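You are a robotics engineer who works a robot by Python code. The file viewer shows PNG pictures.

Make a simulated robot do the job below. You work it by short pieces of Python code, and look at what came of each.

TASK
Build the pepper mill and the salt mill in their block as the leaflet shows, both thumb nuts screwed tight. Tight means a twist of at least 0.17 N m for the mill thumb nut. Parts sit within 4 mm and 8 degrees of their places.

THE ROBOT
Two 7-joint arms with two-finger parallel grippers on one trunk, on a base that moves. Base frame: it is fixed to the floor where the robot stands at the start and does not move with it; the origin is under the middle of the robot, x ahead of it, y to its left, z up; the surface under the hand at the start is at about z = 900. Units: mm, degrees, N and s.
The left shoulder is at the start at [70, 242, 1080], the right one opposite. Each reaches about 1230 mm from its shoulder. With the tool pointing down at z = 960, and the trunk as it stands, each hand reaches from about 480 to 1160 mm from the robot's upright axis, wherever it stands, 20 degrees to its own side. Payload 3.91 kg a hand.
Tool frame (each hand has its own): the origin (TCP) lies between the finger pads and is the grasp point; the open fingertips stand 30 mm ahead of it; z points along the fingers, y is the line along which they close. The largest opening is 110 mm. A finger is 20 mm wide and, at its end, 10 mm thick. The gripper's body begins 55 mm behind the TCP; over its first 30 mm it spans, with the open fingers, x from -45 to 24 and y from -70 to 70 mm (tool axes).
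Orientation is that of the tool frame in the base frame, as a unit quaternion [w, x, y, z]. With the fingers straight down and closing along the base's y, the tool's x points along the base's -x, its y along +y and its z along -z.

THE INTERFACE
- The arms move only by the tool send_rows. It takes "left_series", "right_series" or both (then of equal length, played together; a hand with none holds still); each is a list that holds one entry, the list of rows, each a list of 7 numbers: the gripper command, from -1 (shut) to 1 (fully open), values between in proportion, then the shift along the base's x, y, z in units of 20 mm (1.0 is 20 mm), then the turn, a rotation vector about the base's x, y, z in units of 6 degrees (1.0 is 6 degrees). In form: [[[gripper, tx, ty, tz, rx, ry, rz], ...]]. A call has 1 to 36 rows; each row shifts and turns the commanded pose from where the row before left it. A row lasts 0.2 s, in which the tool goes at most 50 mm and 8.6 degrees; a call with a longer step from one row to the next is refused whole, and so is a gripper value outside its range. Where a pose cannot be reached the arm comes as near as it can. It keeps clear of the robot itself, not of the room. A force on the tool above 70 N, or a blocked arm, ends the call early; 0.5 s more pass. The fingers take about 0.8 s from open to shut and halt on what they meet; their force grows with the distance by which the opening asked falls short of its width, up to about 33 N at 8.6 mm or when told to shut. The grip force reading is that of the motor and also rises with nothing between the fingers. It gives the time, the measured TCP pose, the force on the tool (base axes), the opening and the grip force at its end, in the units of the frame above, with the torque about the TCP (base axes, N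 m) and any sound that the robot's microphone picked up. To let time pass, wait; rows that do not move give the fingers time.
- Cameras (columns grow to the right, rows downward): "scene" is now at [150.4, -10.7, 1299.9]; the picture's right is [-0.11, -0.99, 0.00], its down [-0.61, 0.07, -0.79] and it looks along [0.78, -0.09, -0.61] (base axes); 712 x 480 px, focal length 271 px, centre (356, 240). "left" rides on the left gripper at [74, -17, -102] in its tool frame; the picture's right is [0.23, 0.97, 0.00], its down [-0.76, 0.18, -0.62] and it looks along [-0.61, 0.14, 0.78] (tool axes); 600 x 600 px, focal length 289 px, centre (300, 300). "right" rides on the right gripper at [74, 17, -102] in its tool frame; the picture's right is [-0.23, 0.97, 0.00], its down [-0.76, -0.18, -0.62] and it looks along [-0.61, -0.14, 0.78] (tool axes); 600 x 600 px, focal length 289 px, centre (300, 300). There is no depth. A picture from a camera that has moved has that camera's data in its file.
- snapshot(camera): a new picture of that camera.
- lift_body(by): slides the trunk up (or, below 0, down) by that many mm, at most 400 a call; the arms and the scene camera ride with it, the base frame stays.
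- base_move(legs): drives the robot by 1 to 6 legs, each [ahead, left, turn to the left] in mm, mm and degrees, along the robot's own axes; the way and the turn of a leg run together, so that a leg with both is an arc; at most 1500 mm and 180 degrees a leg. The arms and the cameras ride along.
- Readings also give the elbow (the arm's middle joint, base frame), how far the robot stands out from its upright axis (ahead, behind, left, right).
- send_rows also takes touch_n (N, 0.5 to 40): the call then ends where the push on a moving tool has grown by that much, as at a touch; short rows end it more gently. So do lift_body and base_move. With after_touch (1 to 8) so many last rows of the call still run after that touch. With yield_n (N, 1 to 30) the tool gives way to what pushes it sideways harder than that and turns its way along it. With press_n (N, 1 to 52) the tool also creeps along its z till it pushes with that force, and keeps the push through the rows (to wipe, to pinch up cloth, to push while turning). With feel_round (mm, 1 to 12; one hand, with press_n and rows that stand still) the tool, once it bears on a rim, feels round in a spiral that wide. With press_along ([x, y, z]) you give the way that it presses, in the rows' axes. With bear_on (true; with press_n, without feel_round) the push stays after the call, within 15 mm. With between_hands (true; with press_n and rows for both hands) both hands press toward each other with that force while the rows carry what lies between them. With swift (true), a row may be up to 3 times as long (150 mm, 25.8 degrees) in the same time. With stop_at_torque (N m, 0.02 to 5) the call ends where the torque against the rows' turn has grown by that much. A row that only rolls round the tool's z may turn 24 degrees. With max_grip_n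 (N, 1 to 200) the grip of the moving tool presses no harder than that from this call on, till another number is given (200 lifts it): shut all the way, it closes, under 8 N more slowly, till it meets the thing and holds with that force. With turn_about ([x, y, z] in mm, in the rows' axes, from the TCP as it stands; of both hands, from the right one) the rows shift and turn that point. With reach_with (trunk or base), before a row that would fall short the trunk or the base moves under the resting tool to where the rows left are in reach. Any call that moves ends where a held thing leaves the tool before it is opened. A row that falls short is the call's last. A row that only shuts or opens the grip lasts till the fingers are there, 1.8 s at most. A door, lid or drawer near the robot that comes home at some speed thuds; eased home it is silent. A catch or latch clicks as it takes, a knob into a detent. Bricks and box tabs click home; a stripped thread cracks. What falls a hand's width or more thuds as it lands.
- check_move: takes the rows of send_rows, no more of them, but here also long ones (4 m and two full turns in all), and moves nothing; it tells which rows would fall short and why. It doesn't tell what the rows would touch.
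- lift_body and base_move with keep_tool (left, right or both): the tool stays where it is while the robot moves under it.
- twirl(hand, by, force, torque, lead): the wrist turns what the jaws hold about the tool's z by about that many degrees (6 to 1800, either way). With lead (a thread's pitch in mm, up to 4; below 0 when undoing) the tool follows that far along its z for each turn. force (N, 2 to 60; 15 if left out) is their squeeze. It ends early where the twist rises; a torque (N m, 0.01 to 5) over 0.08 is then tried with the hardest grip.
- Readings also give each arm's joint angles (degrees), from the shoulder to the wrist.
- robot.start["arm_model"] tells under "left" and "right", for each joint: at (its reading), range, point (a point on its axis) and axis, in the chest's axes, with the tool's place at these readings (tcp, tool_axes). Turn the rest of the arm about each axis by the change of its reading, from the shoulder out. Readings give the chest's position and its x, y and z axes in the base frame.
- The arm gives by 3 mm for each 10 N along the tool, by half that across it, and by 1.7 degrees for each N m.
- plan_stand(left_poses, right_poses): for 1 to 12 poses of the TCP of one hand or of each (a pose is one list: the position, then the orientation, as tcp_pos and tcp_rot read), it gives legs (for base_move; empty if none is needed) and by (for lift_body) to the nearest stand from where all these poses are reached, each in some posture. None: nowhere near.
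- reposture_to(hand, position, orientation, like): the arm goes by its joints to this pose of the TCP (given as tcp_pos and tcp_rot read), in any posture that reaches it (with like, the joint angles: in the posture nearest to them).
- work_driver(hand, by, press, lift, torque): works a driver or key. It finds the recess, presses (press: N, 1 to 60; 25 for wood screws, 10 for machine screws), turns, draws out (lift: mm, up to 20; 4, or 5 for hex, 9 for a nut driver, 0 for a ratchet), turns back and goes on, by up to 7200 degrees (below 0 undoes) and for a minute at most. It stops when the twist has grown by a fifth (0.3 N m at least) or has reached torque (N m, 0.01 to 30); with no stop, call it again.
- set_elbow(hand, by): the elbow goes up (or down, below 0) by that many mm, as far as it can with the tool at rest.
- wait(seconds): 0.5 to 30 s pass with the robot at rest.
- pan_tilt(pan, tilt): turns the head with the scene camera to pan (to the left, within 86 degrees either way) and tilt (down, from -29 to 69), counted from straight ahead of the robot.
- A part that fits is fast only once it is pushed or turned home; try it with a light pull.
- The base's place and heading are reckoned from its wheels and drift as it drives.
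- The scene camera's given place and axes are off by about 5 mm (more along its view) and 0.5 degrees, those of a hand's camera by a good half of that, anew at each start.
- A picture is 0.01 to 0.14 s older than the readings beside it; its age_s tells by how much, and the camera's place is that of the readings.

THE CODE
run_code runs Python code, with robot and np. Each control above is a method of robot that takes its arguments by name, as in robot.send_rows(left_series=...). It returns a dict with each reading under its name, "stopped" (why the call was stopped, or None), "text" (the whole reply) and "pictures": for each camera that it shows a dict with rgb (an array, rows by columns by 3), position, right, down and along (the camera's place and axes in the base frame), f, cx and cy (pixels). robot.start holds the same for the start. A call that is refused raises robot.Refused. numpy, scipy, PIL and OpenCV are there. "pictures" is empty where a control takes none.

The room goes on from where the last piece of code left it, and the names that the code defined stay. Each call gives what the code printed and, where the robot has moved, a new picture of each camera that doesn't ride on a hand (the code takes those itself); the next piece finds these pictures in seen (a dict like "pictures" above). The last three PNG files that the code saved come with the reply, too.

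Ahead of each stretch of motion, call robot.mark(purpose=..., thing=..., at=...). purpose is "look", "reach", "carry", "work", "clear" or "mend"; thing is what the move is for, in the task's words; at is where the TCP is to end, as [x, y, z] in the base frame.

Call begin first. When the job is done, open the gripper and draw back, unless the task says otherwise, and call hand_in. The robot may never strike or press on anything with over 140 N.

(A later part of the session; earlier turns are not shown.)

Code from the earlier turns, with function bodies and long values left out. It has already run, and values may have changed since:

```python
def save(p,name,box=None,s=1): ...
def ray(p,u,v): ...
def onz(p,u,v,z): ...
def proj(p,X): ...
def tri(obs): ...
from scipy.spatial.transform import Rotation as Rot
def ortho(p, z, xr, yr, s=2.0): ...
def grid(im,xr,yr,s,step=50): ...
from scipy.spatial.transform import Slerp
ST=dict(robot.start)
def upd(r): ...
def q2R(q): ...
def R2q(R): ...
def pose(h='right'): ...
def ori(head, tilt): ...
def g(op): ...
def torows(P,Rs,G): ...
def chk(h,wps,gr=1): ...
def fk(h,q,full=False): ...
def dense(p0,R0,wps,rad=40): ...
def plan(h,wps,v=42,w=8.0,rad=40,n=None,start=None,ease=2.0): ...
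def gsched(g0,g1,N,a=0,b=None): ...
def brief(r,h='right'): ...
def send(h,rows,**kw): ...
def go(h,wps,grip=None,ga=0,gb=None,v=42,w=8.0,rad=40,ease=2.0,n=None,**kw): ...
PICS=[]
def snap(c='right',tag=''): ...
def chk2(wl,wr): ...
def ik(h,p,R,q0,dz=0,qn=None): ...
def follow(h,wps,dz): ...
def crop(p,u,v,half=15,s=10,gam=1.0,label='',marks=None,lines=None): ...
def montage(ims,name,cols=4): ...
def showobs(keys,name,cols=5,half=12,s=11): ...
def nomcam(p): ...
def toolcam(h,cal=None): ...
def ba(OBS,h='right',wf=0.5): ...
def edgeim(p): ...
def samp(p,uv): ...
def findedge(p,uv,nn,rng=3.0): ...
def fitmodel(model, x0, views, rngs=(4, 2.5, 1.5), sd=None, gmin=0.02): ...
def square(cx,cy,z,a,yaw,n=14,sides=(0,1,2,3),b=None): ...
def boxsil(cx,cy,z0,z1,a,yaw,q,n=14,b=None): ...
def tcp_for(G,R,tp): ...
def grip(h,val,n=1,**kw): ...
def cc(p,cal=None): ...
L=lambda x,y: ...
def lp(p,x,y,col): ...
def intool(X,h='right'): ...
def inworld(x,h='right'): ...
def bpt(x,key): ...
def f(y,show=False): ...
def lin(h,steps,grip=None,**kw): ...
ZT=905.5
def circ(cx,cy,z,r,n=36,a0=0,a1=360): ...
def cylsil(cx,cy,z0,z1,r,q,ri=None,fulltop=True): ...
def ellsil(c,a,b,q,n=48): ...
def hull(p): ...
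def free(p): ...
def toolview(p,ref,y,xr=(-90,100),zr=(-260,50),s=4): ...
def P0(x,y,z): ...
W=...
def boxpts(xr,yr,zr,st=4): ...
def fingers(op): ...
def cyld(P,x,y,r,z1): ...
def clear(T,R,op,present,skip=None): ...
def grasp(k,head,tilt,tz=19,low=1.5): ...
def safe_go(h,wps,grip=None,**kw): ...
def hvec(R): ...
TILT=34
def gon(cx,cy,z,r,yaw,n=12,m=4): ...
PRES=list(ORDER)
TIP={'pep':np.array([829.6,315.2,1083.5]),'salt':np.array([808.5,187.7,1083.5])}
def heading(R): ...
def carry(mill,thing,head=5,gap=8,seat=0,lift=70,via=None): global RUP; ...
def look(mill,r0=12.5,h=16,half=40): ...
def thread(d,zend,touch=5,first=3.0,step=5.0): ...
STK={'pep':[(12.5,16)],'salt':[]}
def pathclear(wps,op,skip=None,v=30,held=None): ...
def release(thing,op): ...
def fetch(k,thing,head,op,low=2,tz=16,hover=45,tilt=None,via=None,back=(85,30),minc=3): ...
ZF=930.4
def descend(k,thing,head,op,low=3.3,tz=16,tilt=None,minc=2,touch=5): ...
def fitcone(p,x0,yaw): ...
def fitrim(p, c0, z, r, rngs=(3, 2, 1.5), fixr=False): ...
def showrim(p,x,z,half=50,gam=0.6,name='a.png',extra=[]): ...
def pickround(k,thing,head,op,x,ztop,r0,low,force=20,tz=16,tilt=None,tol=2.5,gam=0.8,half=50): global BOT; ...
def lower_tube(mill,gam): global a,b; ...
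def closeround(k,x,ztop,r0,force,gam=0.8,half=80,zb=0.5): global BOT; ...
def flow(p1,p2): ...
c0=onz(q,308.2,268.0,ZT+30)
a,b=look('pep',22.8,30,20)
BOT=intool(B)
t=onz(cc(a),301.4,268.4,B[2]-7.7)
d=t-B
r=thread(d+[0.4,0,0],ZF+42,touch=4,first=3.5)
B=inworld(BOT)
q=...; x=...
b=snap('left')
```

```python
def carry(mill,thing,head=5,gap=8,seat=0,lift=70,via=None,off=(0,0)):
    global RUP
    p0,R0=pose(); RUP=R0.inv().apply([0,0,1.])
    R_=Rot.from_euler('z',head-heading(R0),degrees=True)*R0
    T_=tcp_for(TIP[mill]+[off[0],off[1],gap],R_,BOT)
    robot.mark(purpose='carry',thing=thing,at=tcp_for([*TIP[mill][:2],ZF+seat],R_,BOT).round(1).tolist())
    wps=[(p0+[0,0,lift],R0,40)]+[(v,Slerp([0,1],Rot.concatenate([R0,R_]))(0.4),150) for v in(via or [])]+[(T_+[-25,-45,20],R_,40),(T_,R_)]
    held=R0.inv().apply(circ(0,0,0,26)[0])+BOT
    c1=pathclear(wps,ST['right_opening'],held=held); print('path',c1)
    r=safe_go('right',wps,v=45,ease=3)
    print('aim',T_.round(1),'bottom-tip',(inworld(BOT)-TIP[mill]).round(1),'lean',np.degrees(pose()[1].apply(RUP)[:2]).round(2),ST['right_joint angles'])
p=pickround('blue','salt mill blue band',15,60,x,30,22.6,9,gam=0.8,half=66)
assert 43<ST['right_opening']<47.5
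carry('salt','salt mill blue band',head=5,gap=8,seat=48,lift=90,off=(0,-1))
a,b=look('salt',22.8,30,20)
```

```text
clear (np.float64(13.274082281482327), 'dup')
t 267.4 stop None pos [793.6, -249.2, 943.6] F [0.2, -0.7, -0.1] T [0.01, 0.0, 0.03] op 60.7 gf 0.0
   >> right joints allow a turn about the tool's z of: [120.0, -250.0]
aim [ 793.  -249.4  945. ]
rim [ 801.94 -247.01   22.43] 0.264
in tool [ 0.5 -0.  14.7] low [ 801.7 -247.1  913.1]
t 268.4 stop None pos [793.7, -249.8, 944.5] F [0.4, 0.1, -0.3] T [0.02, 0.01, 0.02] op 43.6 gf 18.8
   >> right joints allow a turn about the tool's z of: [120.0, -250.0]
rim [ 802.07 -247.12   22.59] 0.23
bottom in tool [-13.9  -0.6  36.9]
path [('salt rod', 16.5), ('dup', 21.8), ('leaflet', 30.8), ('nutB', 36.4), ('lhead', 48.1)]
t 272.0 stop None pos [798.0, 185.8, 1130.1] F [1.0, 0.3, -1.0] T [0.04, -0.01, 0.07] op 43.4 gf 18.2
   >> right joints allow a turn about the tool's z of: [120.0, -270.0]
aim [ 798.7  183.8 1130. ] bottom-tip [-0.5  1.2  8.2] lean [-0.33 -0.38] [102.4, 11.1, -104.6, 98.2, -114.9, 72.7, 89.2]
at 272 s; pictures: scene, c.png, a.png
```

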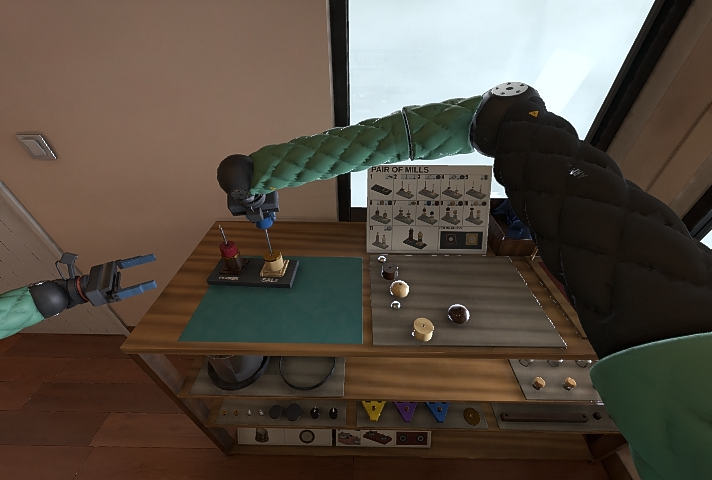

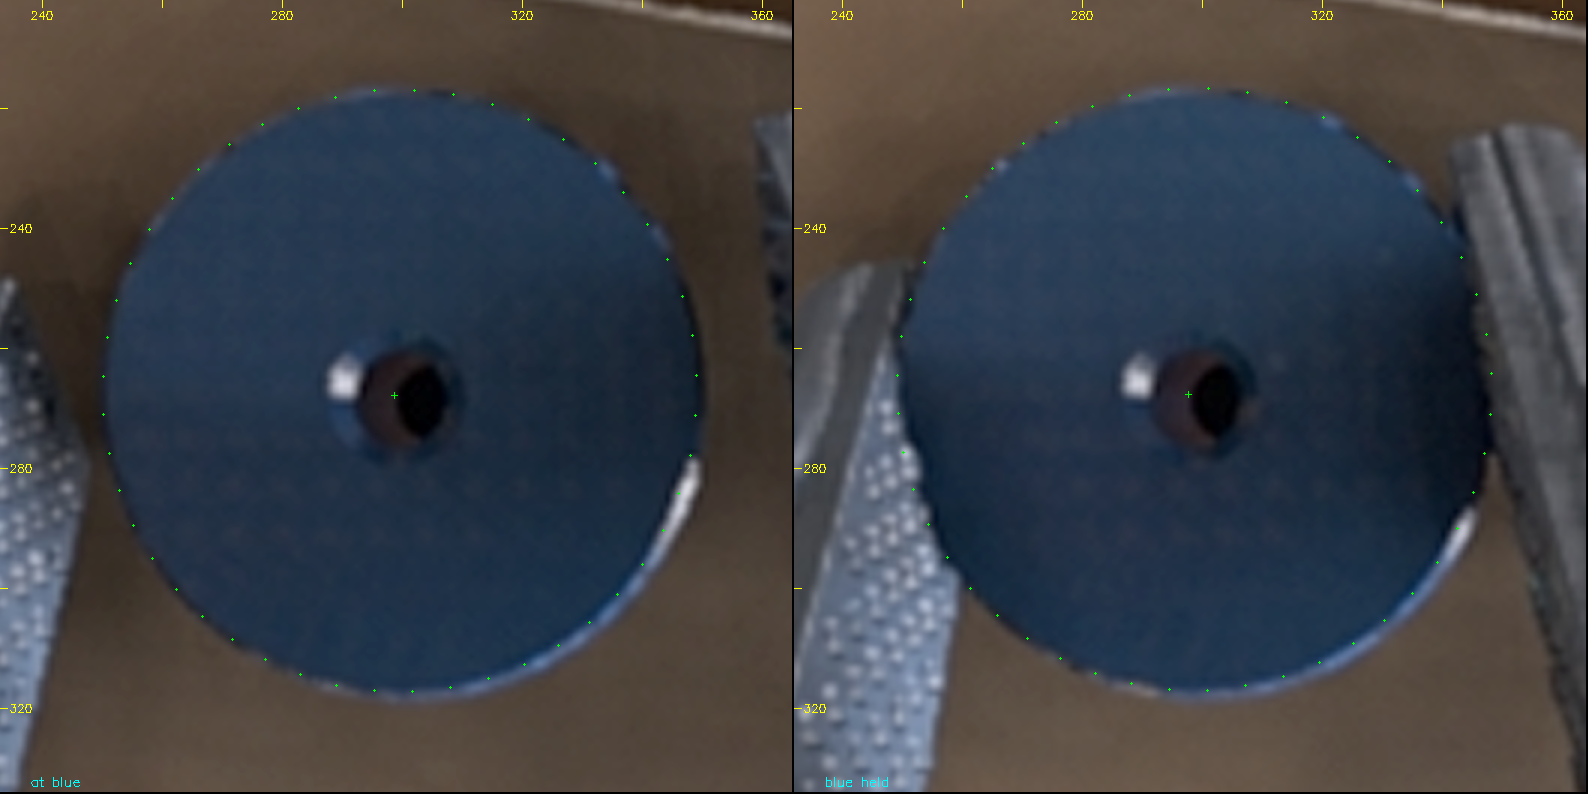

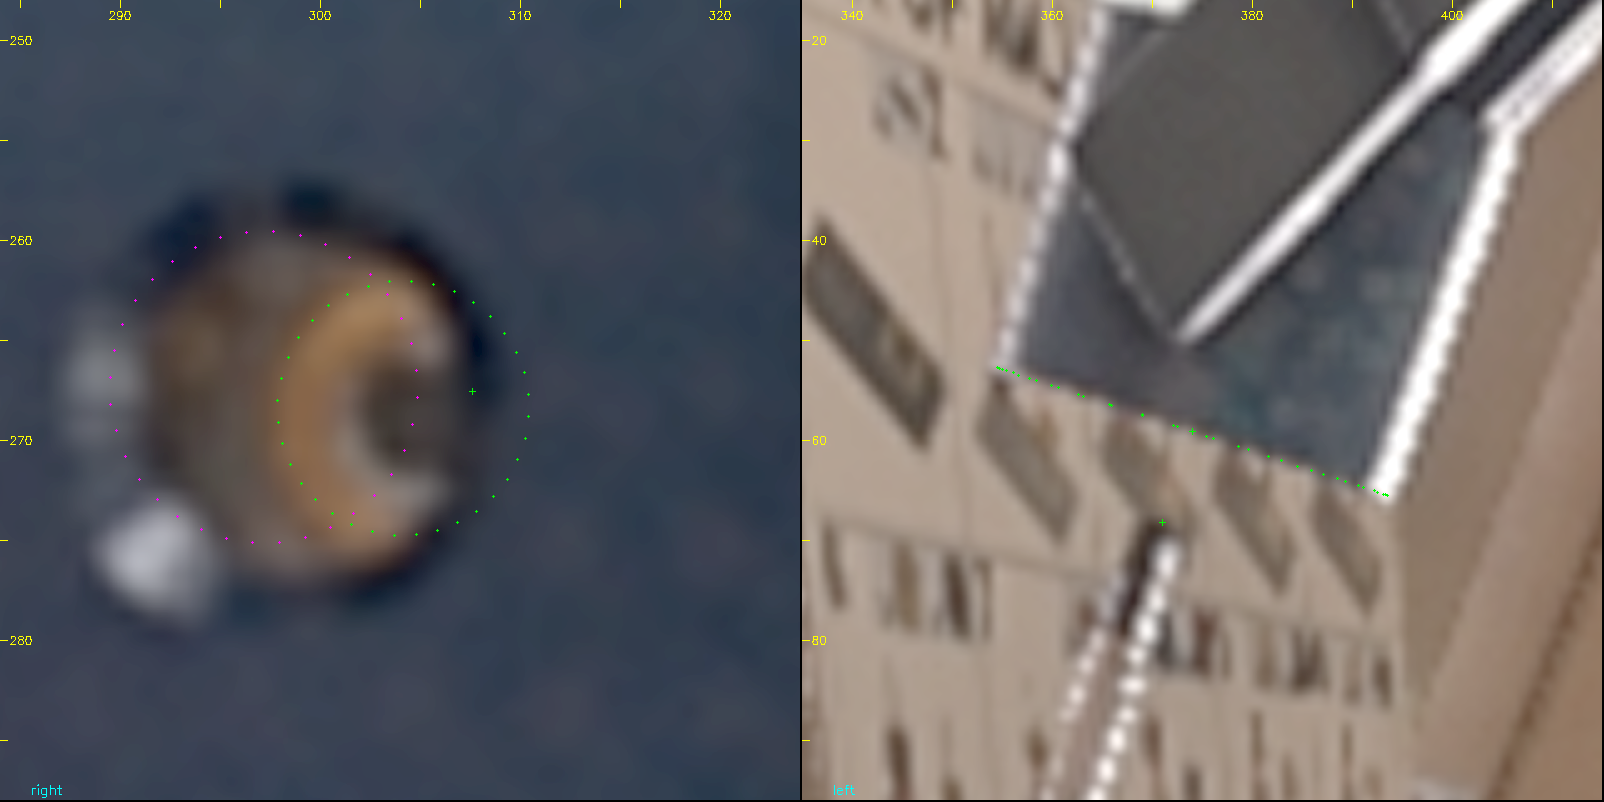

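```python
B=inworld(BOT); B=onz(cc(a),304.5,268.9,B[2]); BOT=intool(B); t=onz(cc(a),305.4,268.7,B[2]-9); d=t-B; print(t.round(1),d.round(2))
r=thread(d,ZF+42,touch=4,first=3.5)
B=inworld(BOT); print('above foot',B[2]-ZF)
print([(hd,)+tuple(np.round(c_[0]) if i==0 else c_[1] for i in(0,1)) for hd in range(-30,61,10) for c_ in [clear(*grasp('dup',hd,TILT,16,10),64,PRES,'dup')]])
if B[2]<ZF+52 and r['stopped']:
    STK['salt']=[(26,49),(23,79)]
    release('salt mill blue band',62)
    p=fetch('dup','pepper mill upper body',8,66,low=10,hover=42,back=(90,20)); q=cc(p)
    x=fitrim(p,W['dup'],ZT+30,24.6,rngs=(6,4,2,1.5)); showrim(p,x,ZT+30,66,0.7)
b=snap('left'); save(b,'c.png',(200,100,400,280),5)
```

```text
[ 806.9  187.4 1082.7] [ 0.29  0.38 -9.  ]
t 277.9 stop stopped in row 26 (right hand): the force on the tool changed by as much as was asked; the commanded pose now lies on the row's line, as far along as the tool got pos [798.7, 184.2, 1015.7] F [-0.1, 0.7, 0.5] T [0.05, -0.03, 0.0] op 43.4 gf 18.5
   >> right joints allow a turn about the tool's z of: [120.0, -280.0] | stopped in row 26 (right hand): the force on the tool changed by as much as was asked; the commanded pose now lies on the row's line, as far along as the tool got
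bottom now [807.3 185.5 977.3] asked 972.4
above foot 46.860668446884006
[(-30, np.float64(15.0), 'lhead'), (-20, np.float64(21.0), 'lhead'), (-10, np.float64(26.0), 'lhead'), (0, np.float64(26.0), 'lhead'), (10, np.float64(26.0), 'lhead'), (20, np.float64(26.0), 'lhead'), (30, np.float64(24.0), 'lhead'), (40, np.float64(19.0), 'lhead'), (50, np.float64(13.0), 'lhead'), (60, np.float64(7.0), 'lhead')]
t 278.6 stop None pos [798.8, 184.3, 1016.0] F [-0.2, -1.2, -0.9] T [0.02, 0.02, -0.01] op 62.3 gf 0.0
   >> right joints allow a turn about the tool's z of: [120.0, -280.0]
path [('salt stack', 8.6), ('salt rod', 16.3), ('lhead', 58.0), ('nutB', 60.7), ('pep stack', 62.5)] grasp (np.float64(25.778056238760996), 'lhead')
t 282.1 stop None pos [745.8, -174.6, 989.6] F [-0.6, -0.7, 0.7] T [0.0, -0.03, -0.05] op 65.7 gf 0.2
   >> right joints allow a turn about the tool's z of: [150.0, -270.0]
aim [ 745.4 -176.6  988. ] [100.1, 47.6, -119.4, 120.5, -132.7, 57.0, 82.0]
rim [ 753.46 -174.36   23.97] 0.158
at 282 s; pictures: scene, a.png, c.png
```

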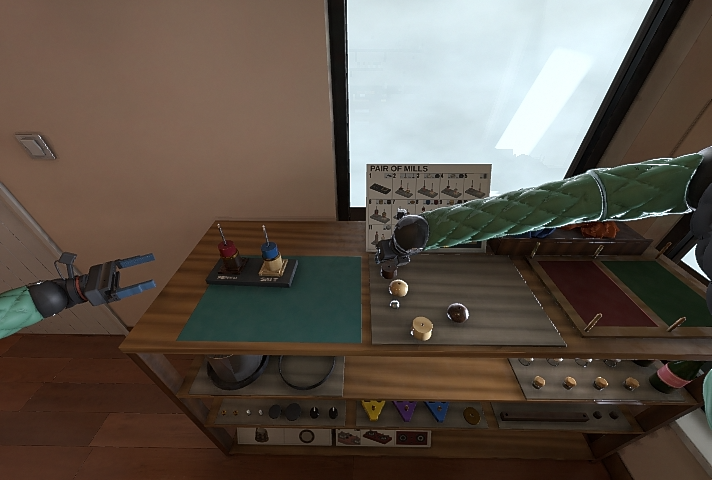

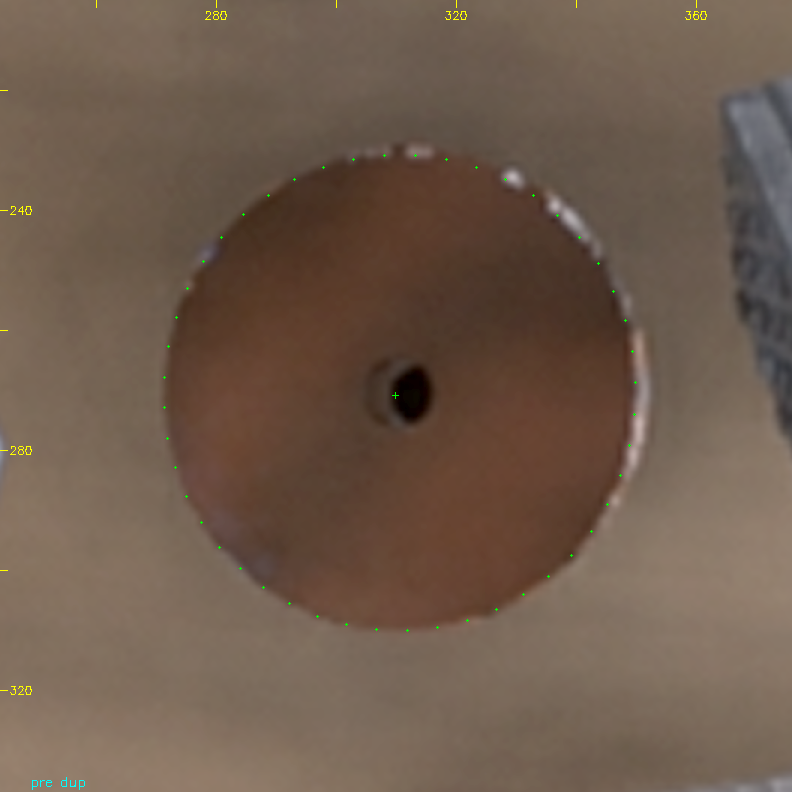

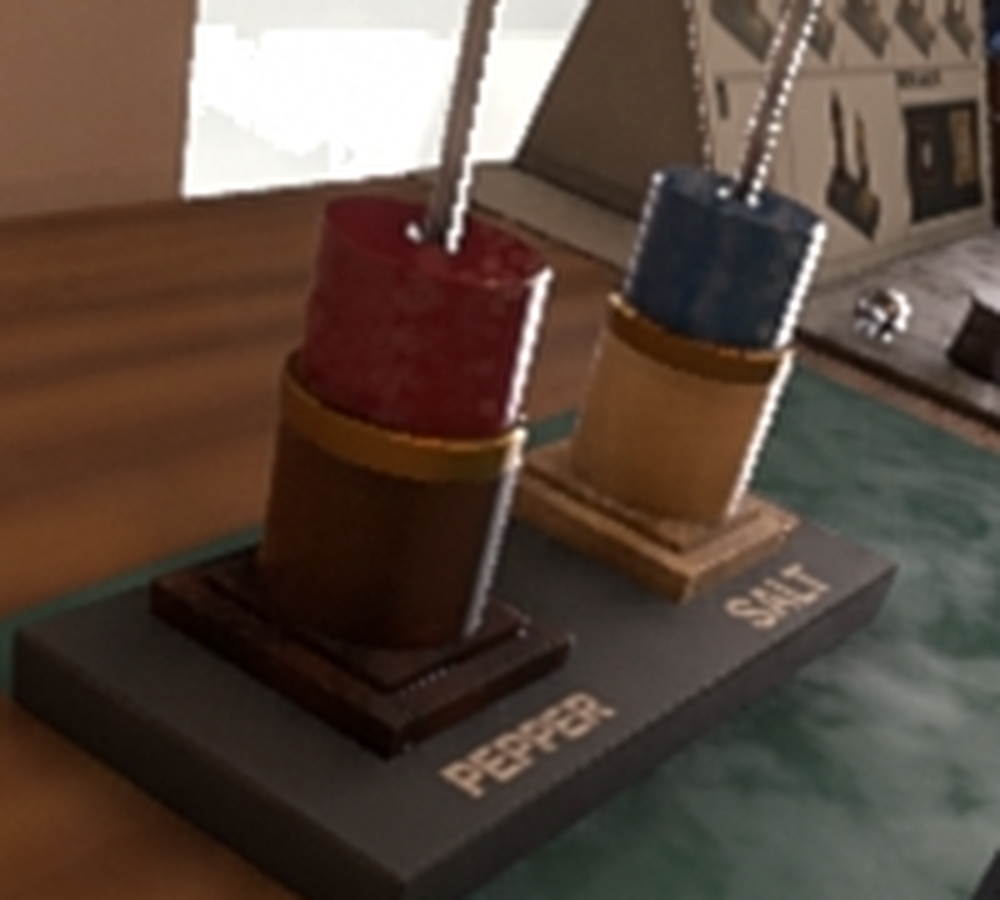

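```python
c0=onz(q,310.3,270.4,ZT+30); x=np.array([c0[0],c0[1],24.2])
p=pickround('dup','pepper mill upper body',8,64,x,30,24.2,5.5,gam=0.7,half=66)
assert 46<ST['right_opening']<52
carry('pep','pepper mill upper body',head=5,gap=8,seat=78,lift=100,off=(0,-1.2))
a,b=look('pep',24.5,30,20)
```

```text
clear (np.float64(21.278056238760996), 'lhead')
t 284.6 stop None pos [744.9, -177.6, 940.5] F [0.2, -0.3, -0.8] T [0.0, 0.0, -0.01] op 64.6 gf 0.1
   >> right joints allow a turn about the tool's z of: [150.0, -270.0]
aim [ 744.9 -175.8  941.5]
rim [ 754.36 -174.98   23.89] 0.222
in tool [ 1.2 -1.2 15.6] low [ 753.3 -176.4  910. ]
t 285.7 stop None pos [743.9, -177.6, 940.1] F [-0.2, -0.6, 0.1] T [-0.01, -0.02, -0.01] op 50.0 gf 18.9
   >> right joints allow a turn about the tool's z of: [150.0, -270.0]
rim [ 753.39 -175.76   23.92] 0.224
bottom in tool [-10.9  -0.5  33.7]
path [('salt rod', 2.6), ('pep rod', 16.5), ('lhead', 20.3), ('nutB', 24.2), ('nutA', 49.4)]
t 289.6 stop None pos [821.0, 310.0, 1124.5] F [0.2, 0.0, -0.1] T [0.01, 0.02, -0.03] op 50.0 gf 19.0
   >> right joints allow a turn about the tool's z of: [120.0, -260.0]
aim [ 820.7  312.1 1125.6] bottom-tip [ 0.5 -3.4  6.9] lean [-0.3   0.12] [101.6, -2.4, -104.9, 82.7, -111.6, 71.6, 87.3]
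at 290 s; pictures: scene, c.png, a.png
```

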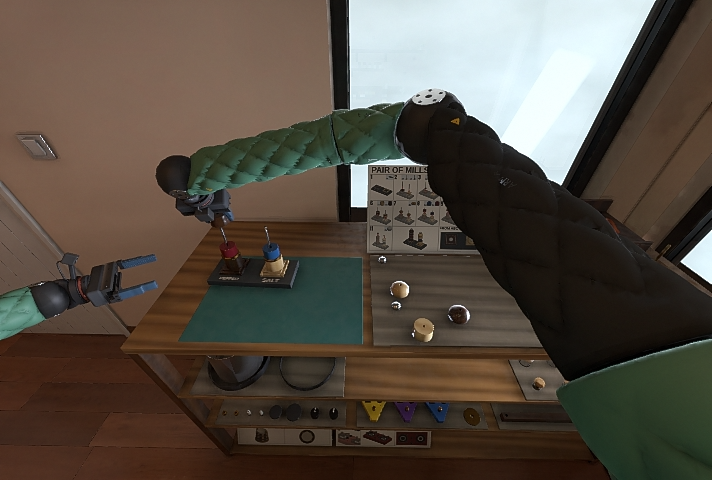

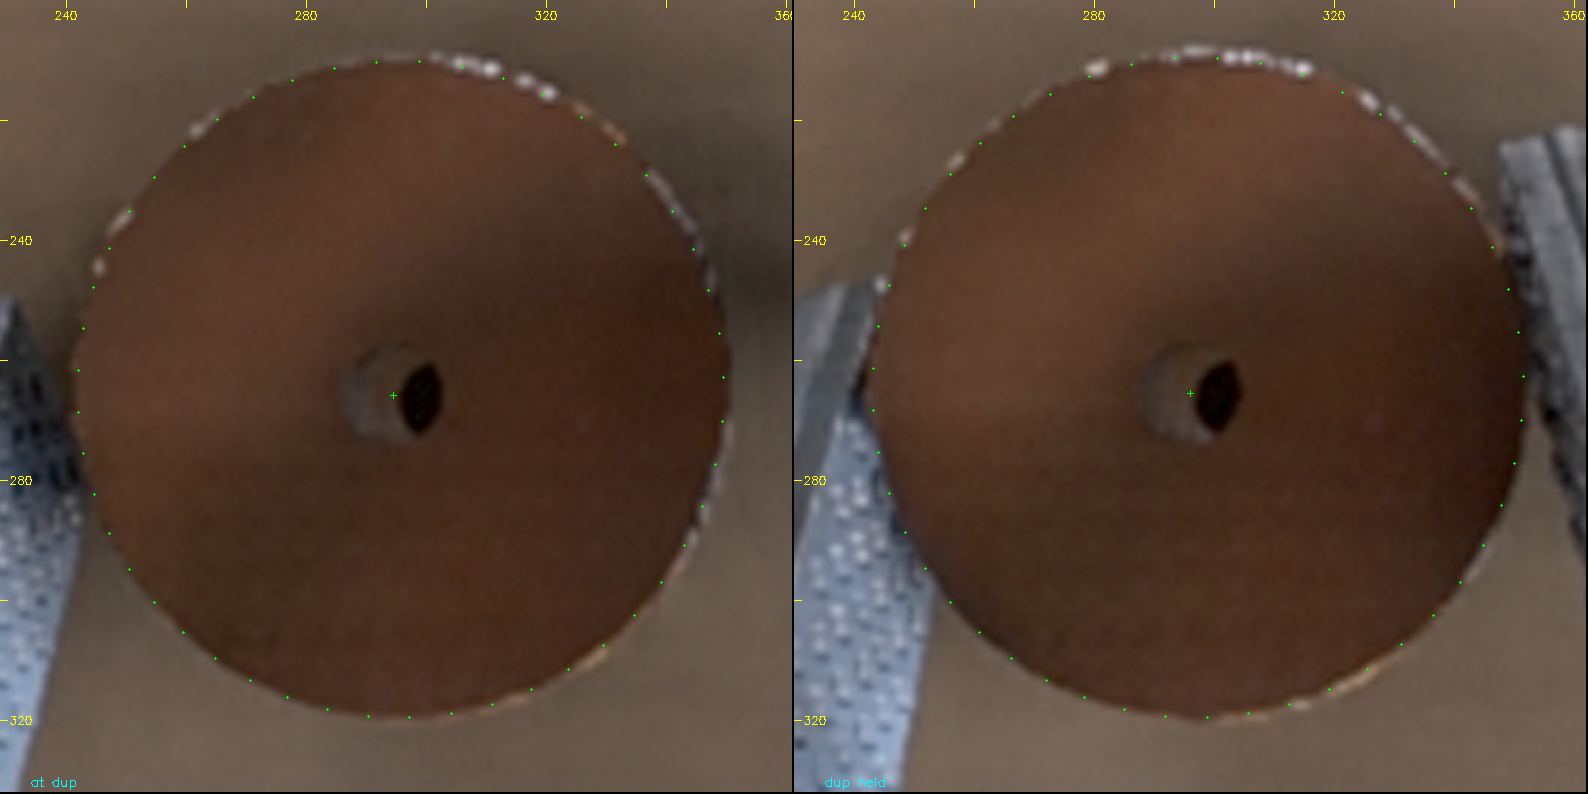

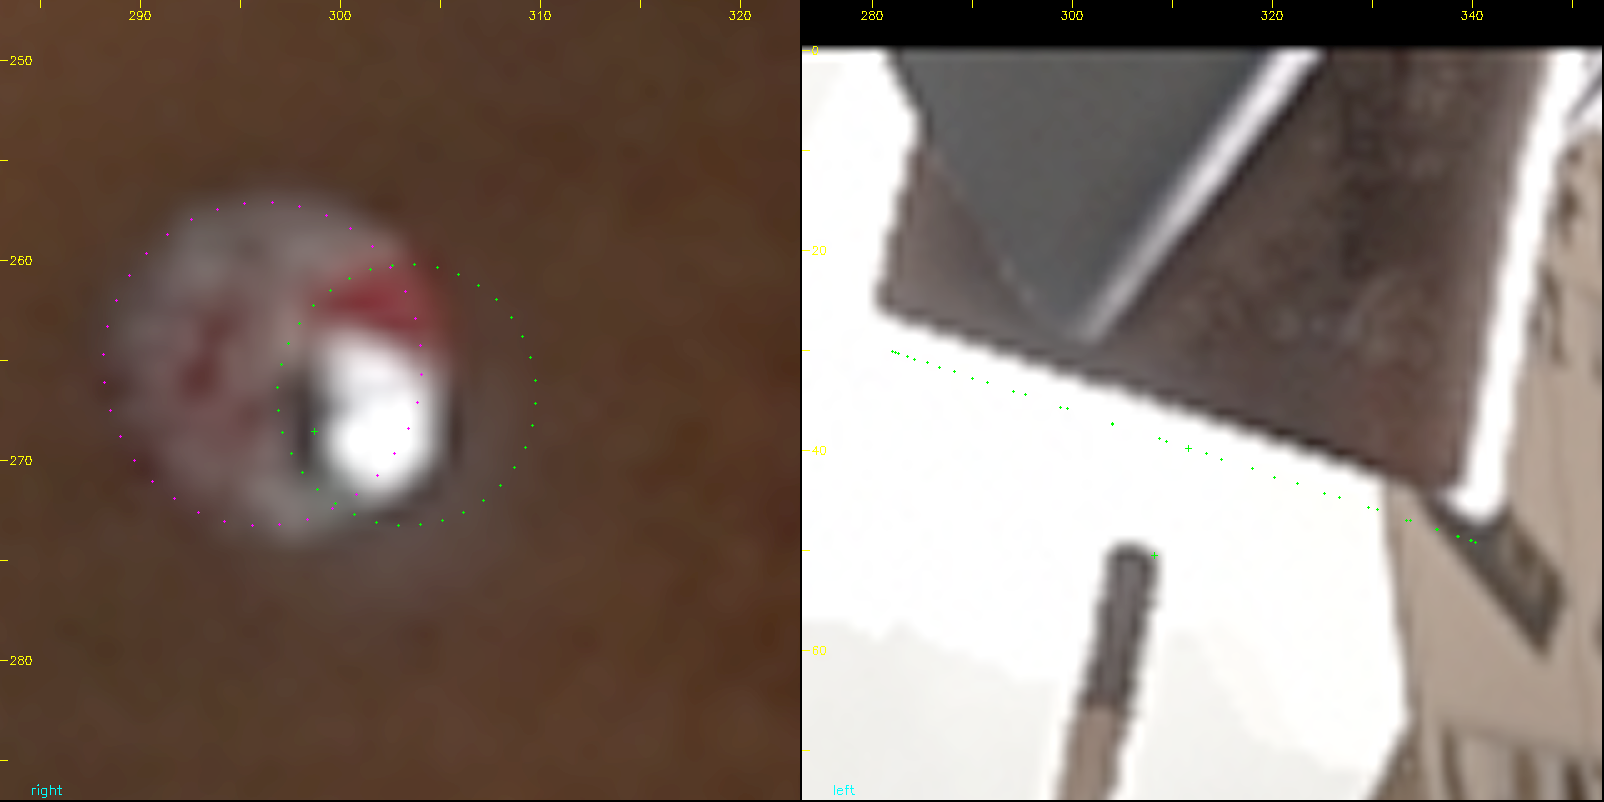

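```python
OV=[p for p in PICS if p['cam']=='right' and p['tag']=='over pep']
print(len(OV))
ims=[]
for p in OV[-3:]:
    q=cc(p); uv=proj(q,TIP['salt']); ims.append(crop(p,*uv,18,13,0.8,'',[uv]))
for p in OV[-3:]:
    ims.append(crop(p,301,267,13,18,1.0,''))
montage(ims,'a.png',3)
print([ (p['tcp']).tolist() for p in OV[-3:]])
save(b,'b.png',(200,0,450,280),4)
```

```text
6
[[820.4, 314.9, 1124.0], [820.2, 311.5, 1130.3], [821.0, 310.0, 1124.5]]
at 290 s; pictures: a.png, b.png
```

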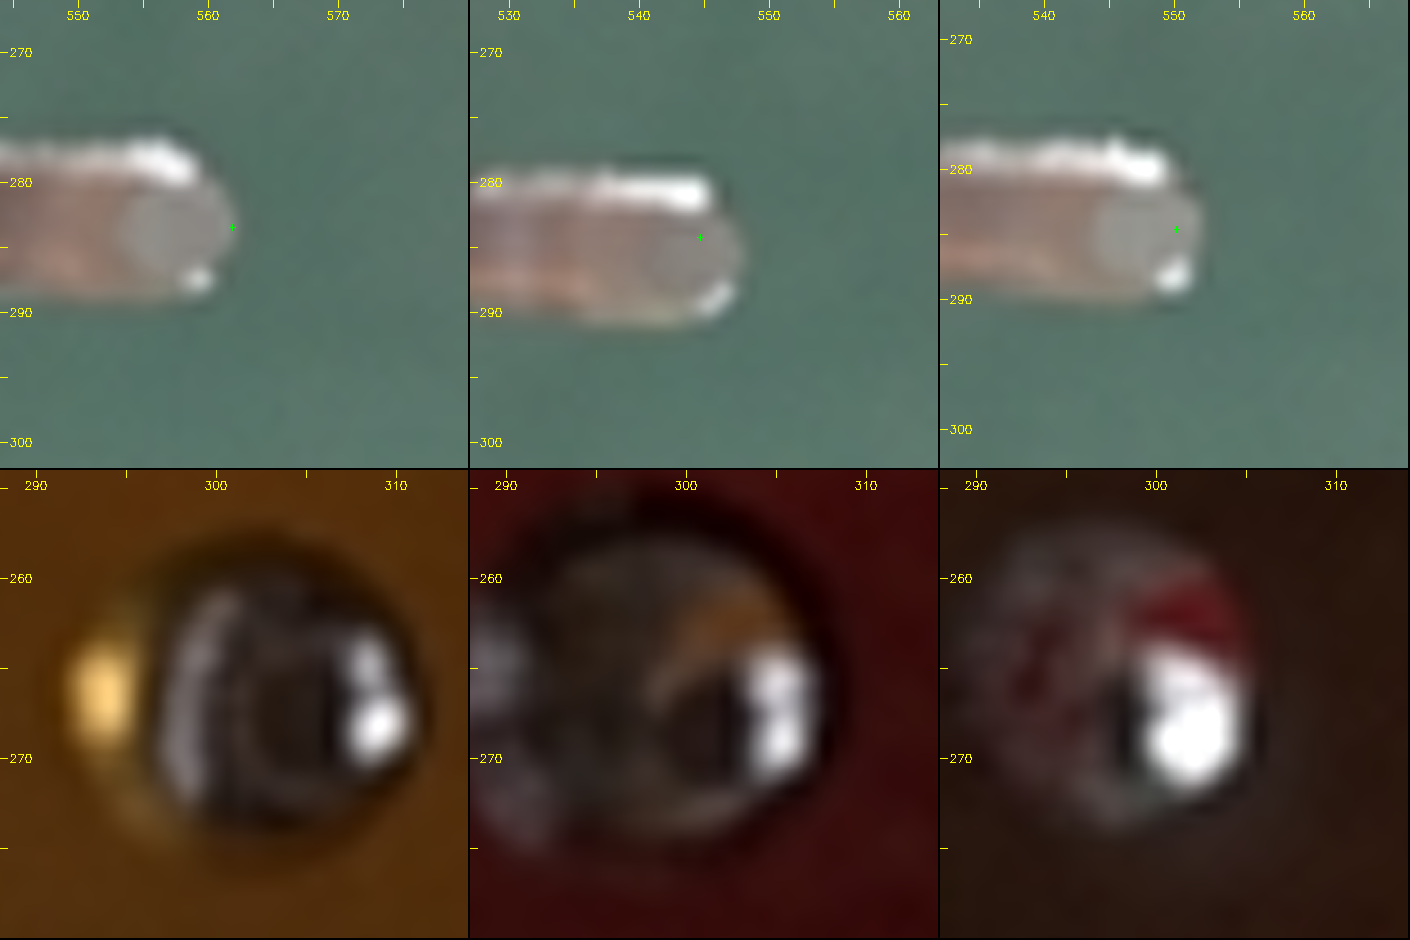

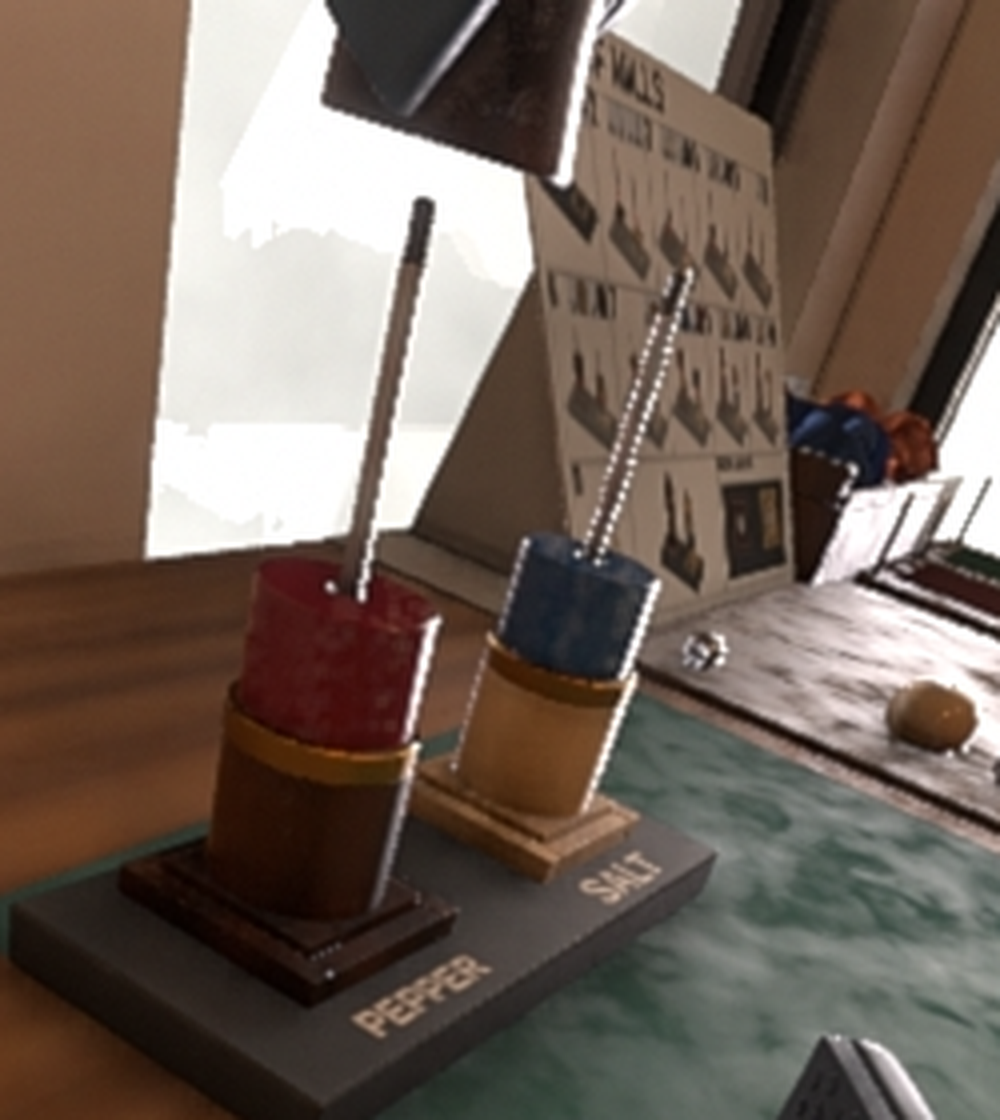

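```python
r=lin('right',[((-0.6,4.2,-3),2)])
print((inworld(BOT)-TIP['pep']).round(1))
a,b=look('pep',25.5,30,20)
```

```text
t 290.2 stop None pos [819.8, 316.4, 1121.0] F [-1.1, -0.7, -0.2] T [0.01, 0.03, -0.02] op 50.0 gf 19.6
   >> right joints allow a turn about the tool's z of: [110.0, -260.0]
[-0.9  3.1  3.4]
at 290 s; pictures: scene, a.png
```

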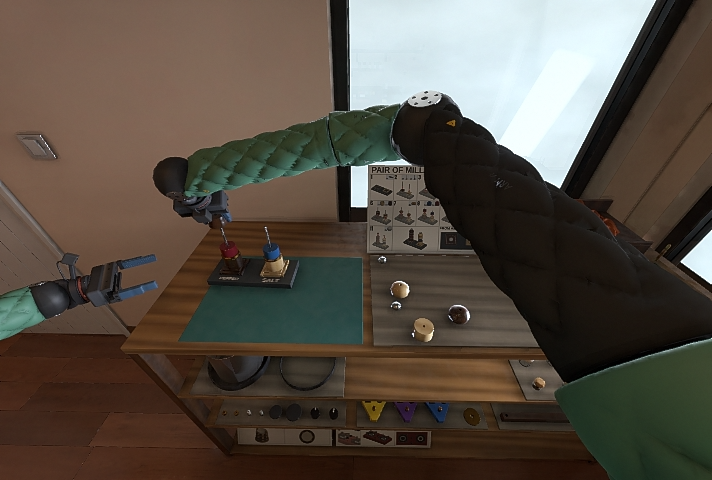

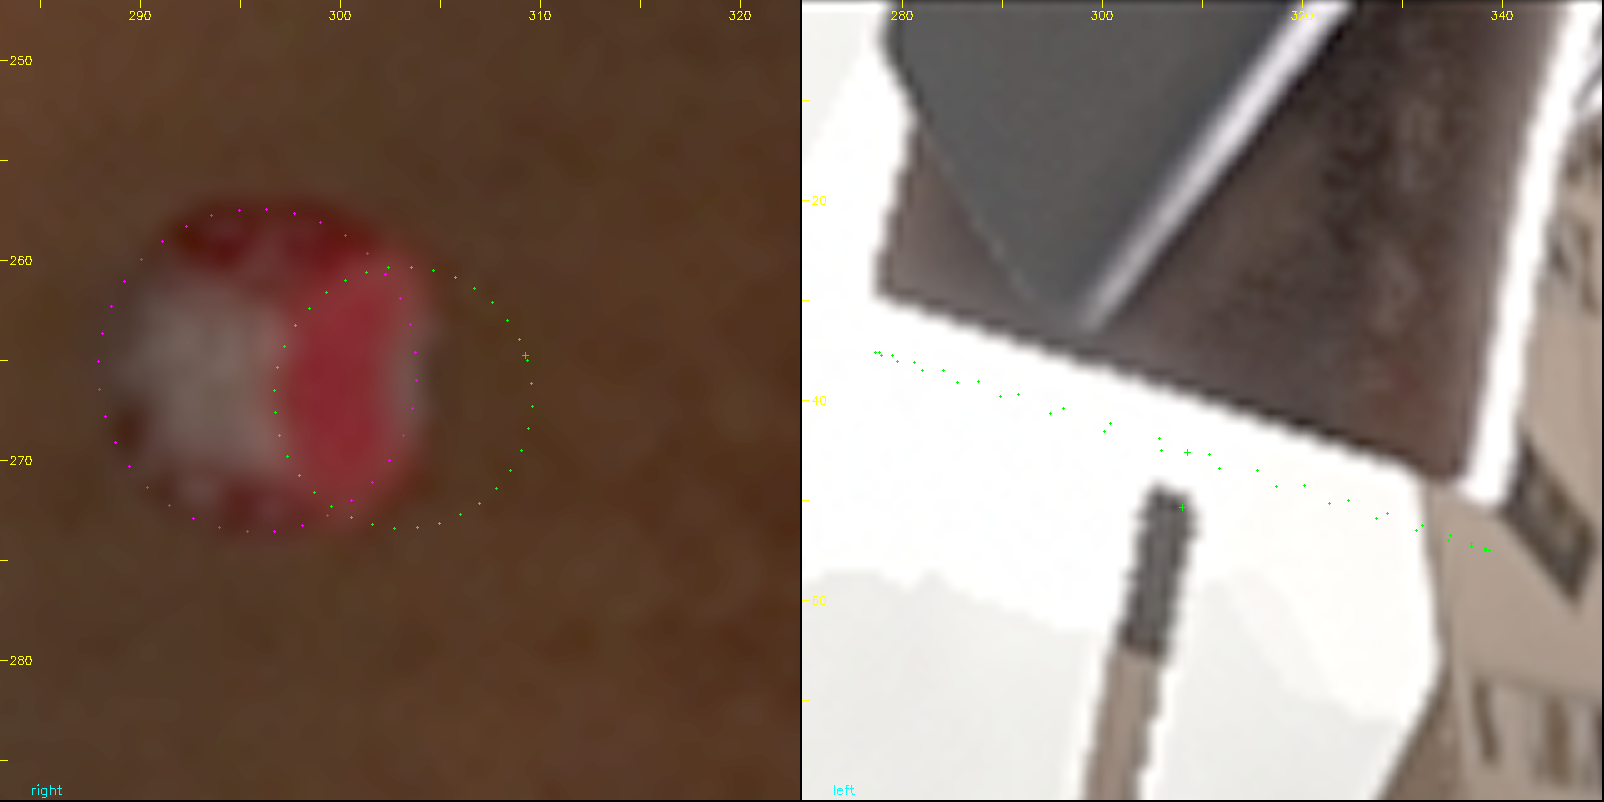

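```python
r=upd(robot.wait(seconds=0.5)); brief(r)
print((inworld(BOT)-TIP['pep']).round(1))
a,b=look('pep',25.5,30,20)
```

```text
t 290.7 stop None pos [820.0, 315.9, 1121.1] F [0.1, -0.2, -0.5] T [-0.01, 0.0, 0.01] op 50.0 gf 19.0
[-0.7  2.6  3.5]
at 291 s; pictures: scene, a.png
```

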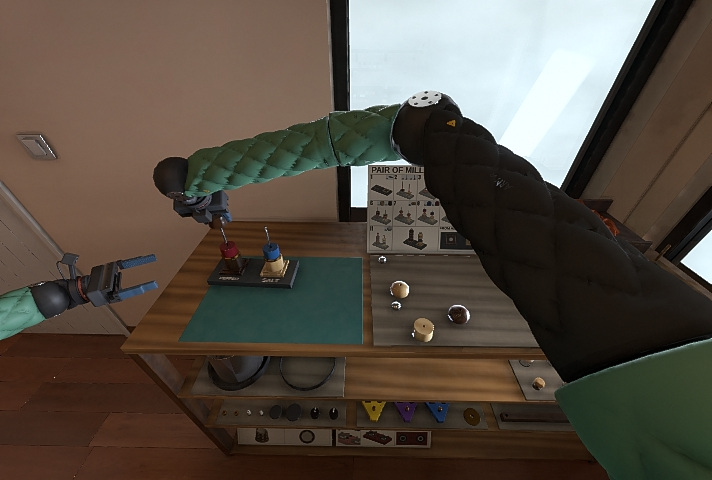

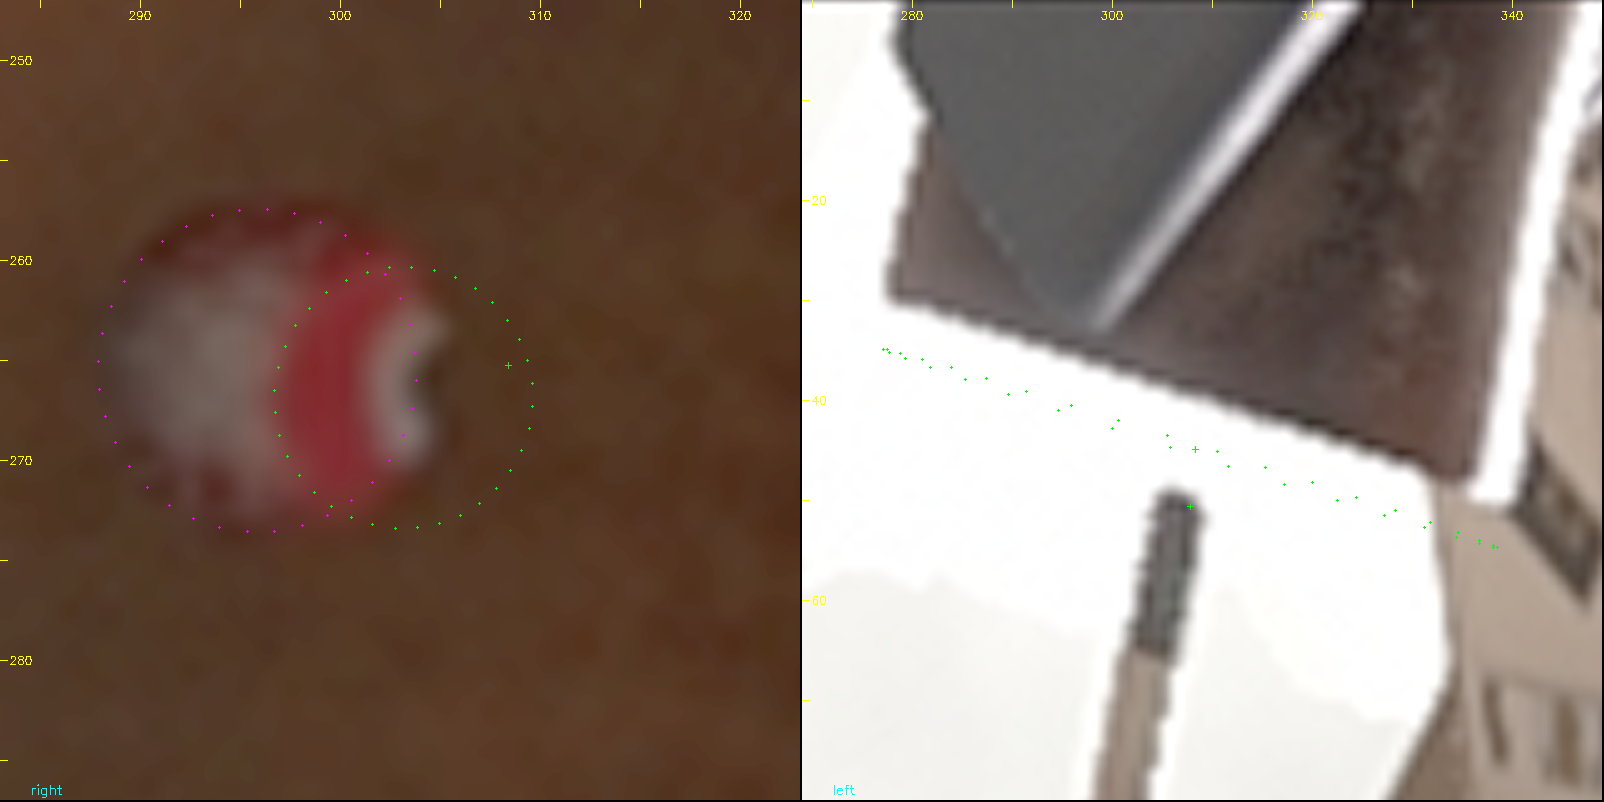

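```python
r=thread([0.3,-0.9,0],ZF+72,touch=4,first=2)
B=inworld(BOT); print('above foot',B[2]-ZF)
print([(hd,)+tuple(np.round(c_[0]) if i==0 else c_[1] for i in(0,1)) for hd in range(30,91,10) for c_ in [clear(*grasp('lup',hd,TILT,16,5.5),66,PRES,'lup')]])
if B[2]<ZF+82 and r['stopped']:
    STK['pep']=[(26,49),(25.5,109)]
    release('pepper mill upper body',66)
    W['lup'][:2]=[534,-215]
    p=fetch('lup','salt mill upper body',62,68,low=5.5,hover=42,back=(90,10),via=[(640,-120,1020)]); q=cc(p)
    x=fitrim(p,W['lup'],ZT+30,24.4,rngs=(8,5,2,1.5)); showrim(p,x,ZT+30,66,1.0)
b=snap('left'); save(b,'c.png',(200,30,420,280),4)
```

```text
t 295.2 stop stopped in row 19 (right hand): the force on the tool changed by as much as was asked; the commanded pose now lies on the row's line, as far along as the tool got pos [820.8, 316.2, 1042.2] F [0.3, -1.5, 0.3] T [-0.05, 0.0, 0.0] op 50.0 gf 18.7
   >> right joints allow a turn about the tool's z of: [110.0, -260.0] | stopped in row 19 (right hand): the force on the tool changed by as much as was asked; the commanded pose now lies on the row's line, as far along as the tool got
bottom now [ 830.4  317.4 1008.1] asked 1002.4
above foot 77.71195497297992
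[(30, np.float64(39.0), 'dhead'), (40, np.float64(37.0), 'dhead'), (50, np.float64(34.0), 'dhead'), (60, np.float64(34.0), 'dhead'), (70, np.float64(28.0), 'dhead'), (80, np.float64(23.0), 'dhead'), (90, np.float64(22.0), 'dhead')]
t 296.0 stop None pos [820.9, 316.5, 1042.5] F [0.0, -0.3, -0.3] T [-0.01, -0.04, 0.01] op 66.1 gf 0.0
   >> right joints allow a turn about the tool's z of: [110.0, -260.0]
path [('pep stack', 5.9), ('pep rod', 24.8), ('salt stack', 42.1), ('lhead', 49.8), ('nutA', 56.4)] grasp (np.float64(34.139493018588155), 'dhead')
t 300.3 stop None pos [530.4, -223.8, 983.2] F [-0.1, -1.2, -0.3] T [-0.01, 0.02, -0.01] op 67.1 gf 0.0
   >> right joints allow a turn about the tool's z of: [160.0, -190.0]
aim [ 529.8 -222.9  983.5] [100.5, 71.4, -124.4, 138.9, -113.7, 37.9, 11.6]
rim [ 537.59 -214.76   24.64] 0.097
at 300 s; pictures: scene, a.png, c.png
```

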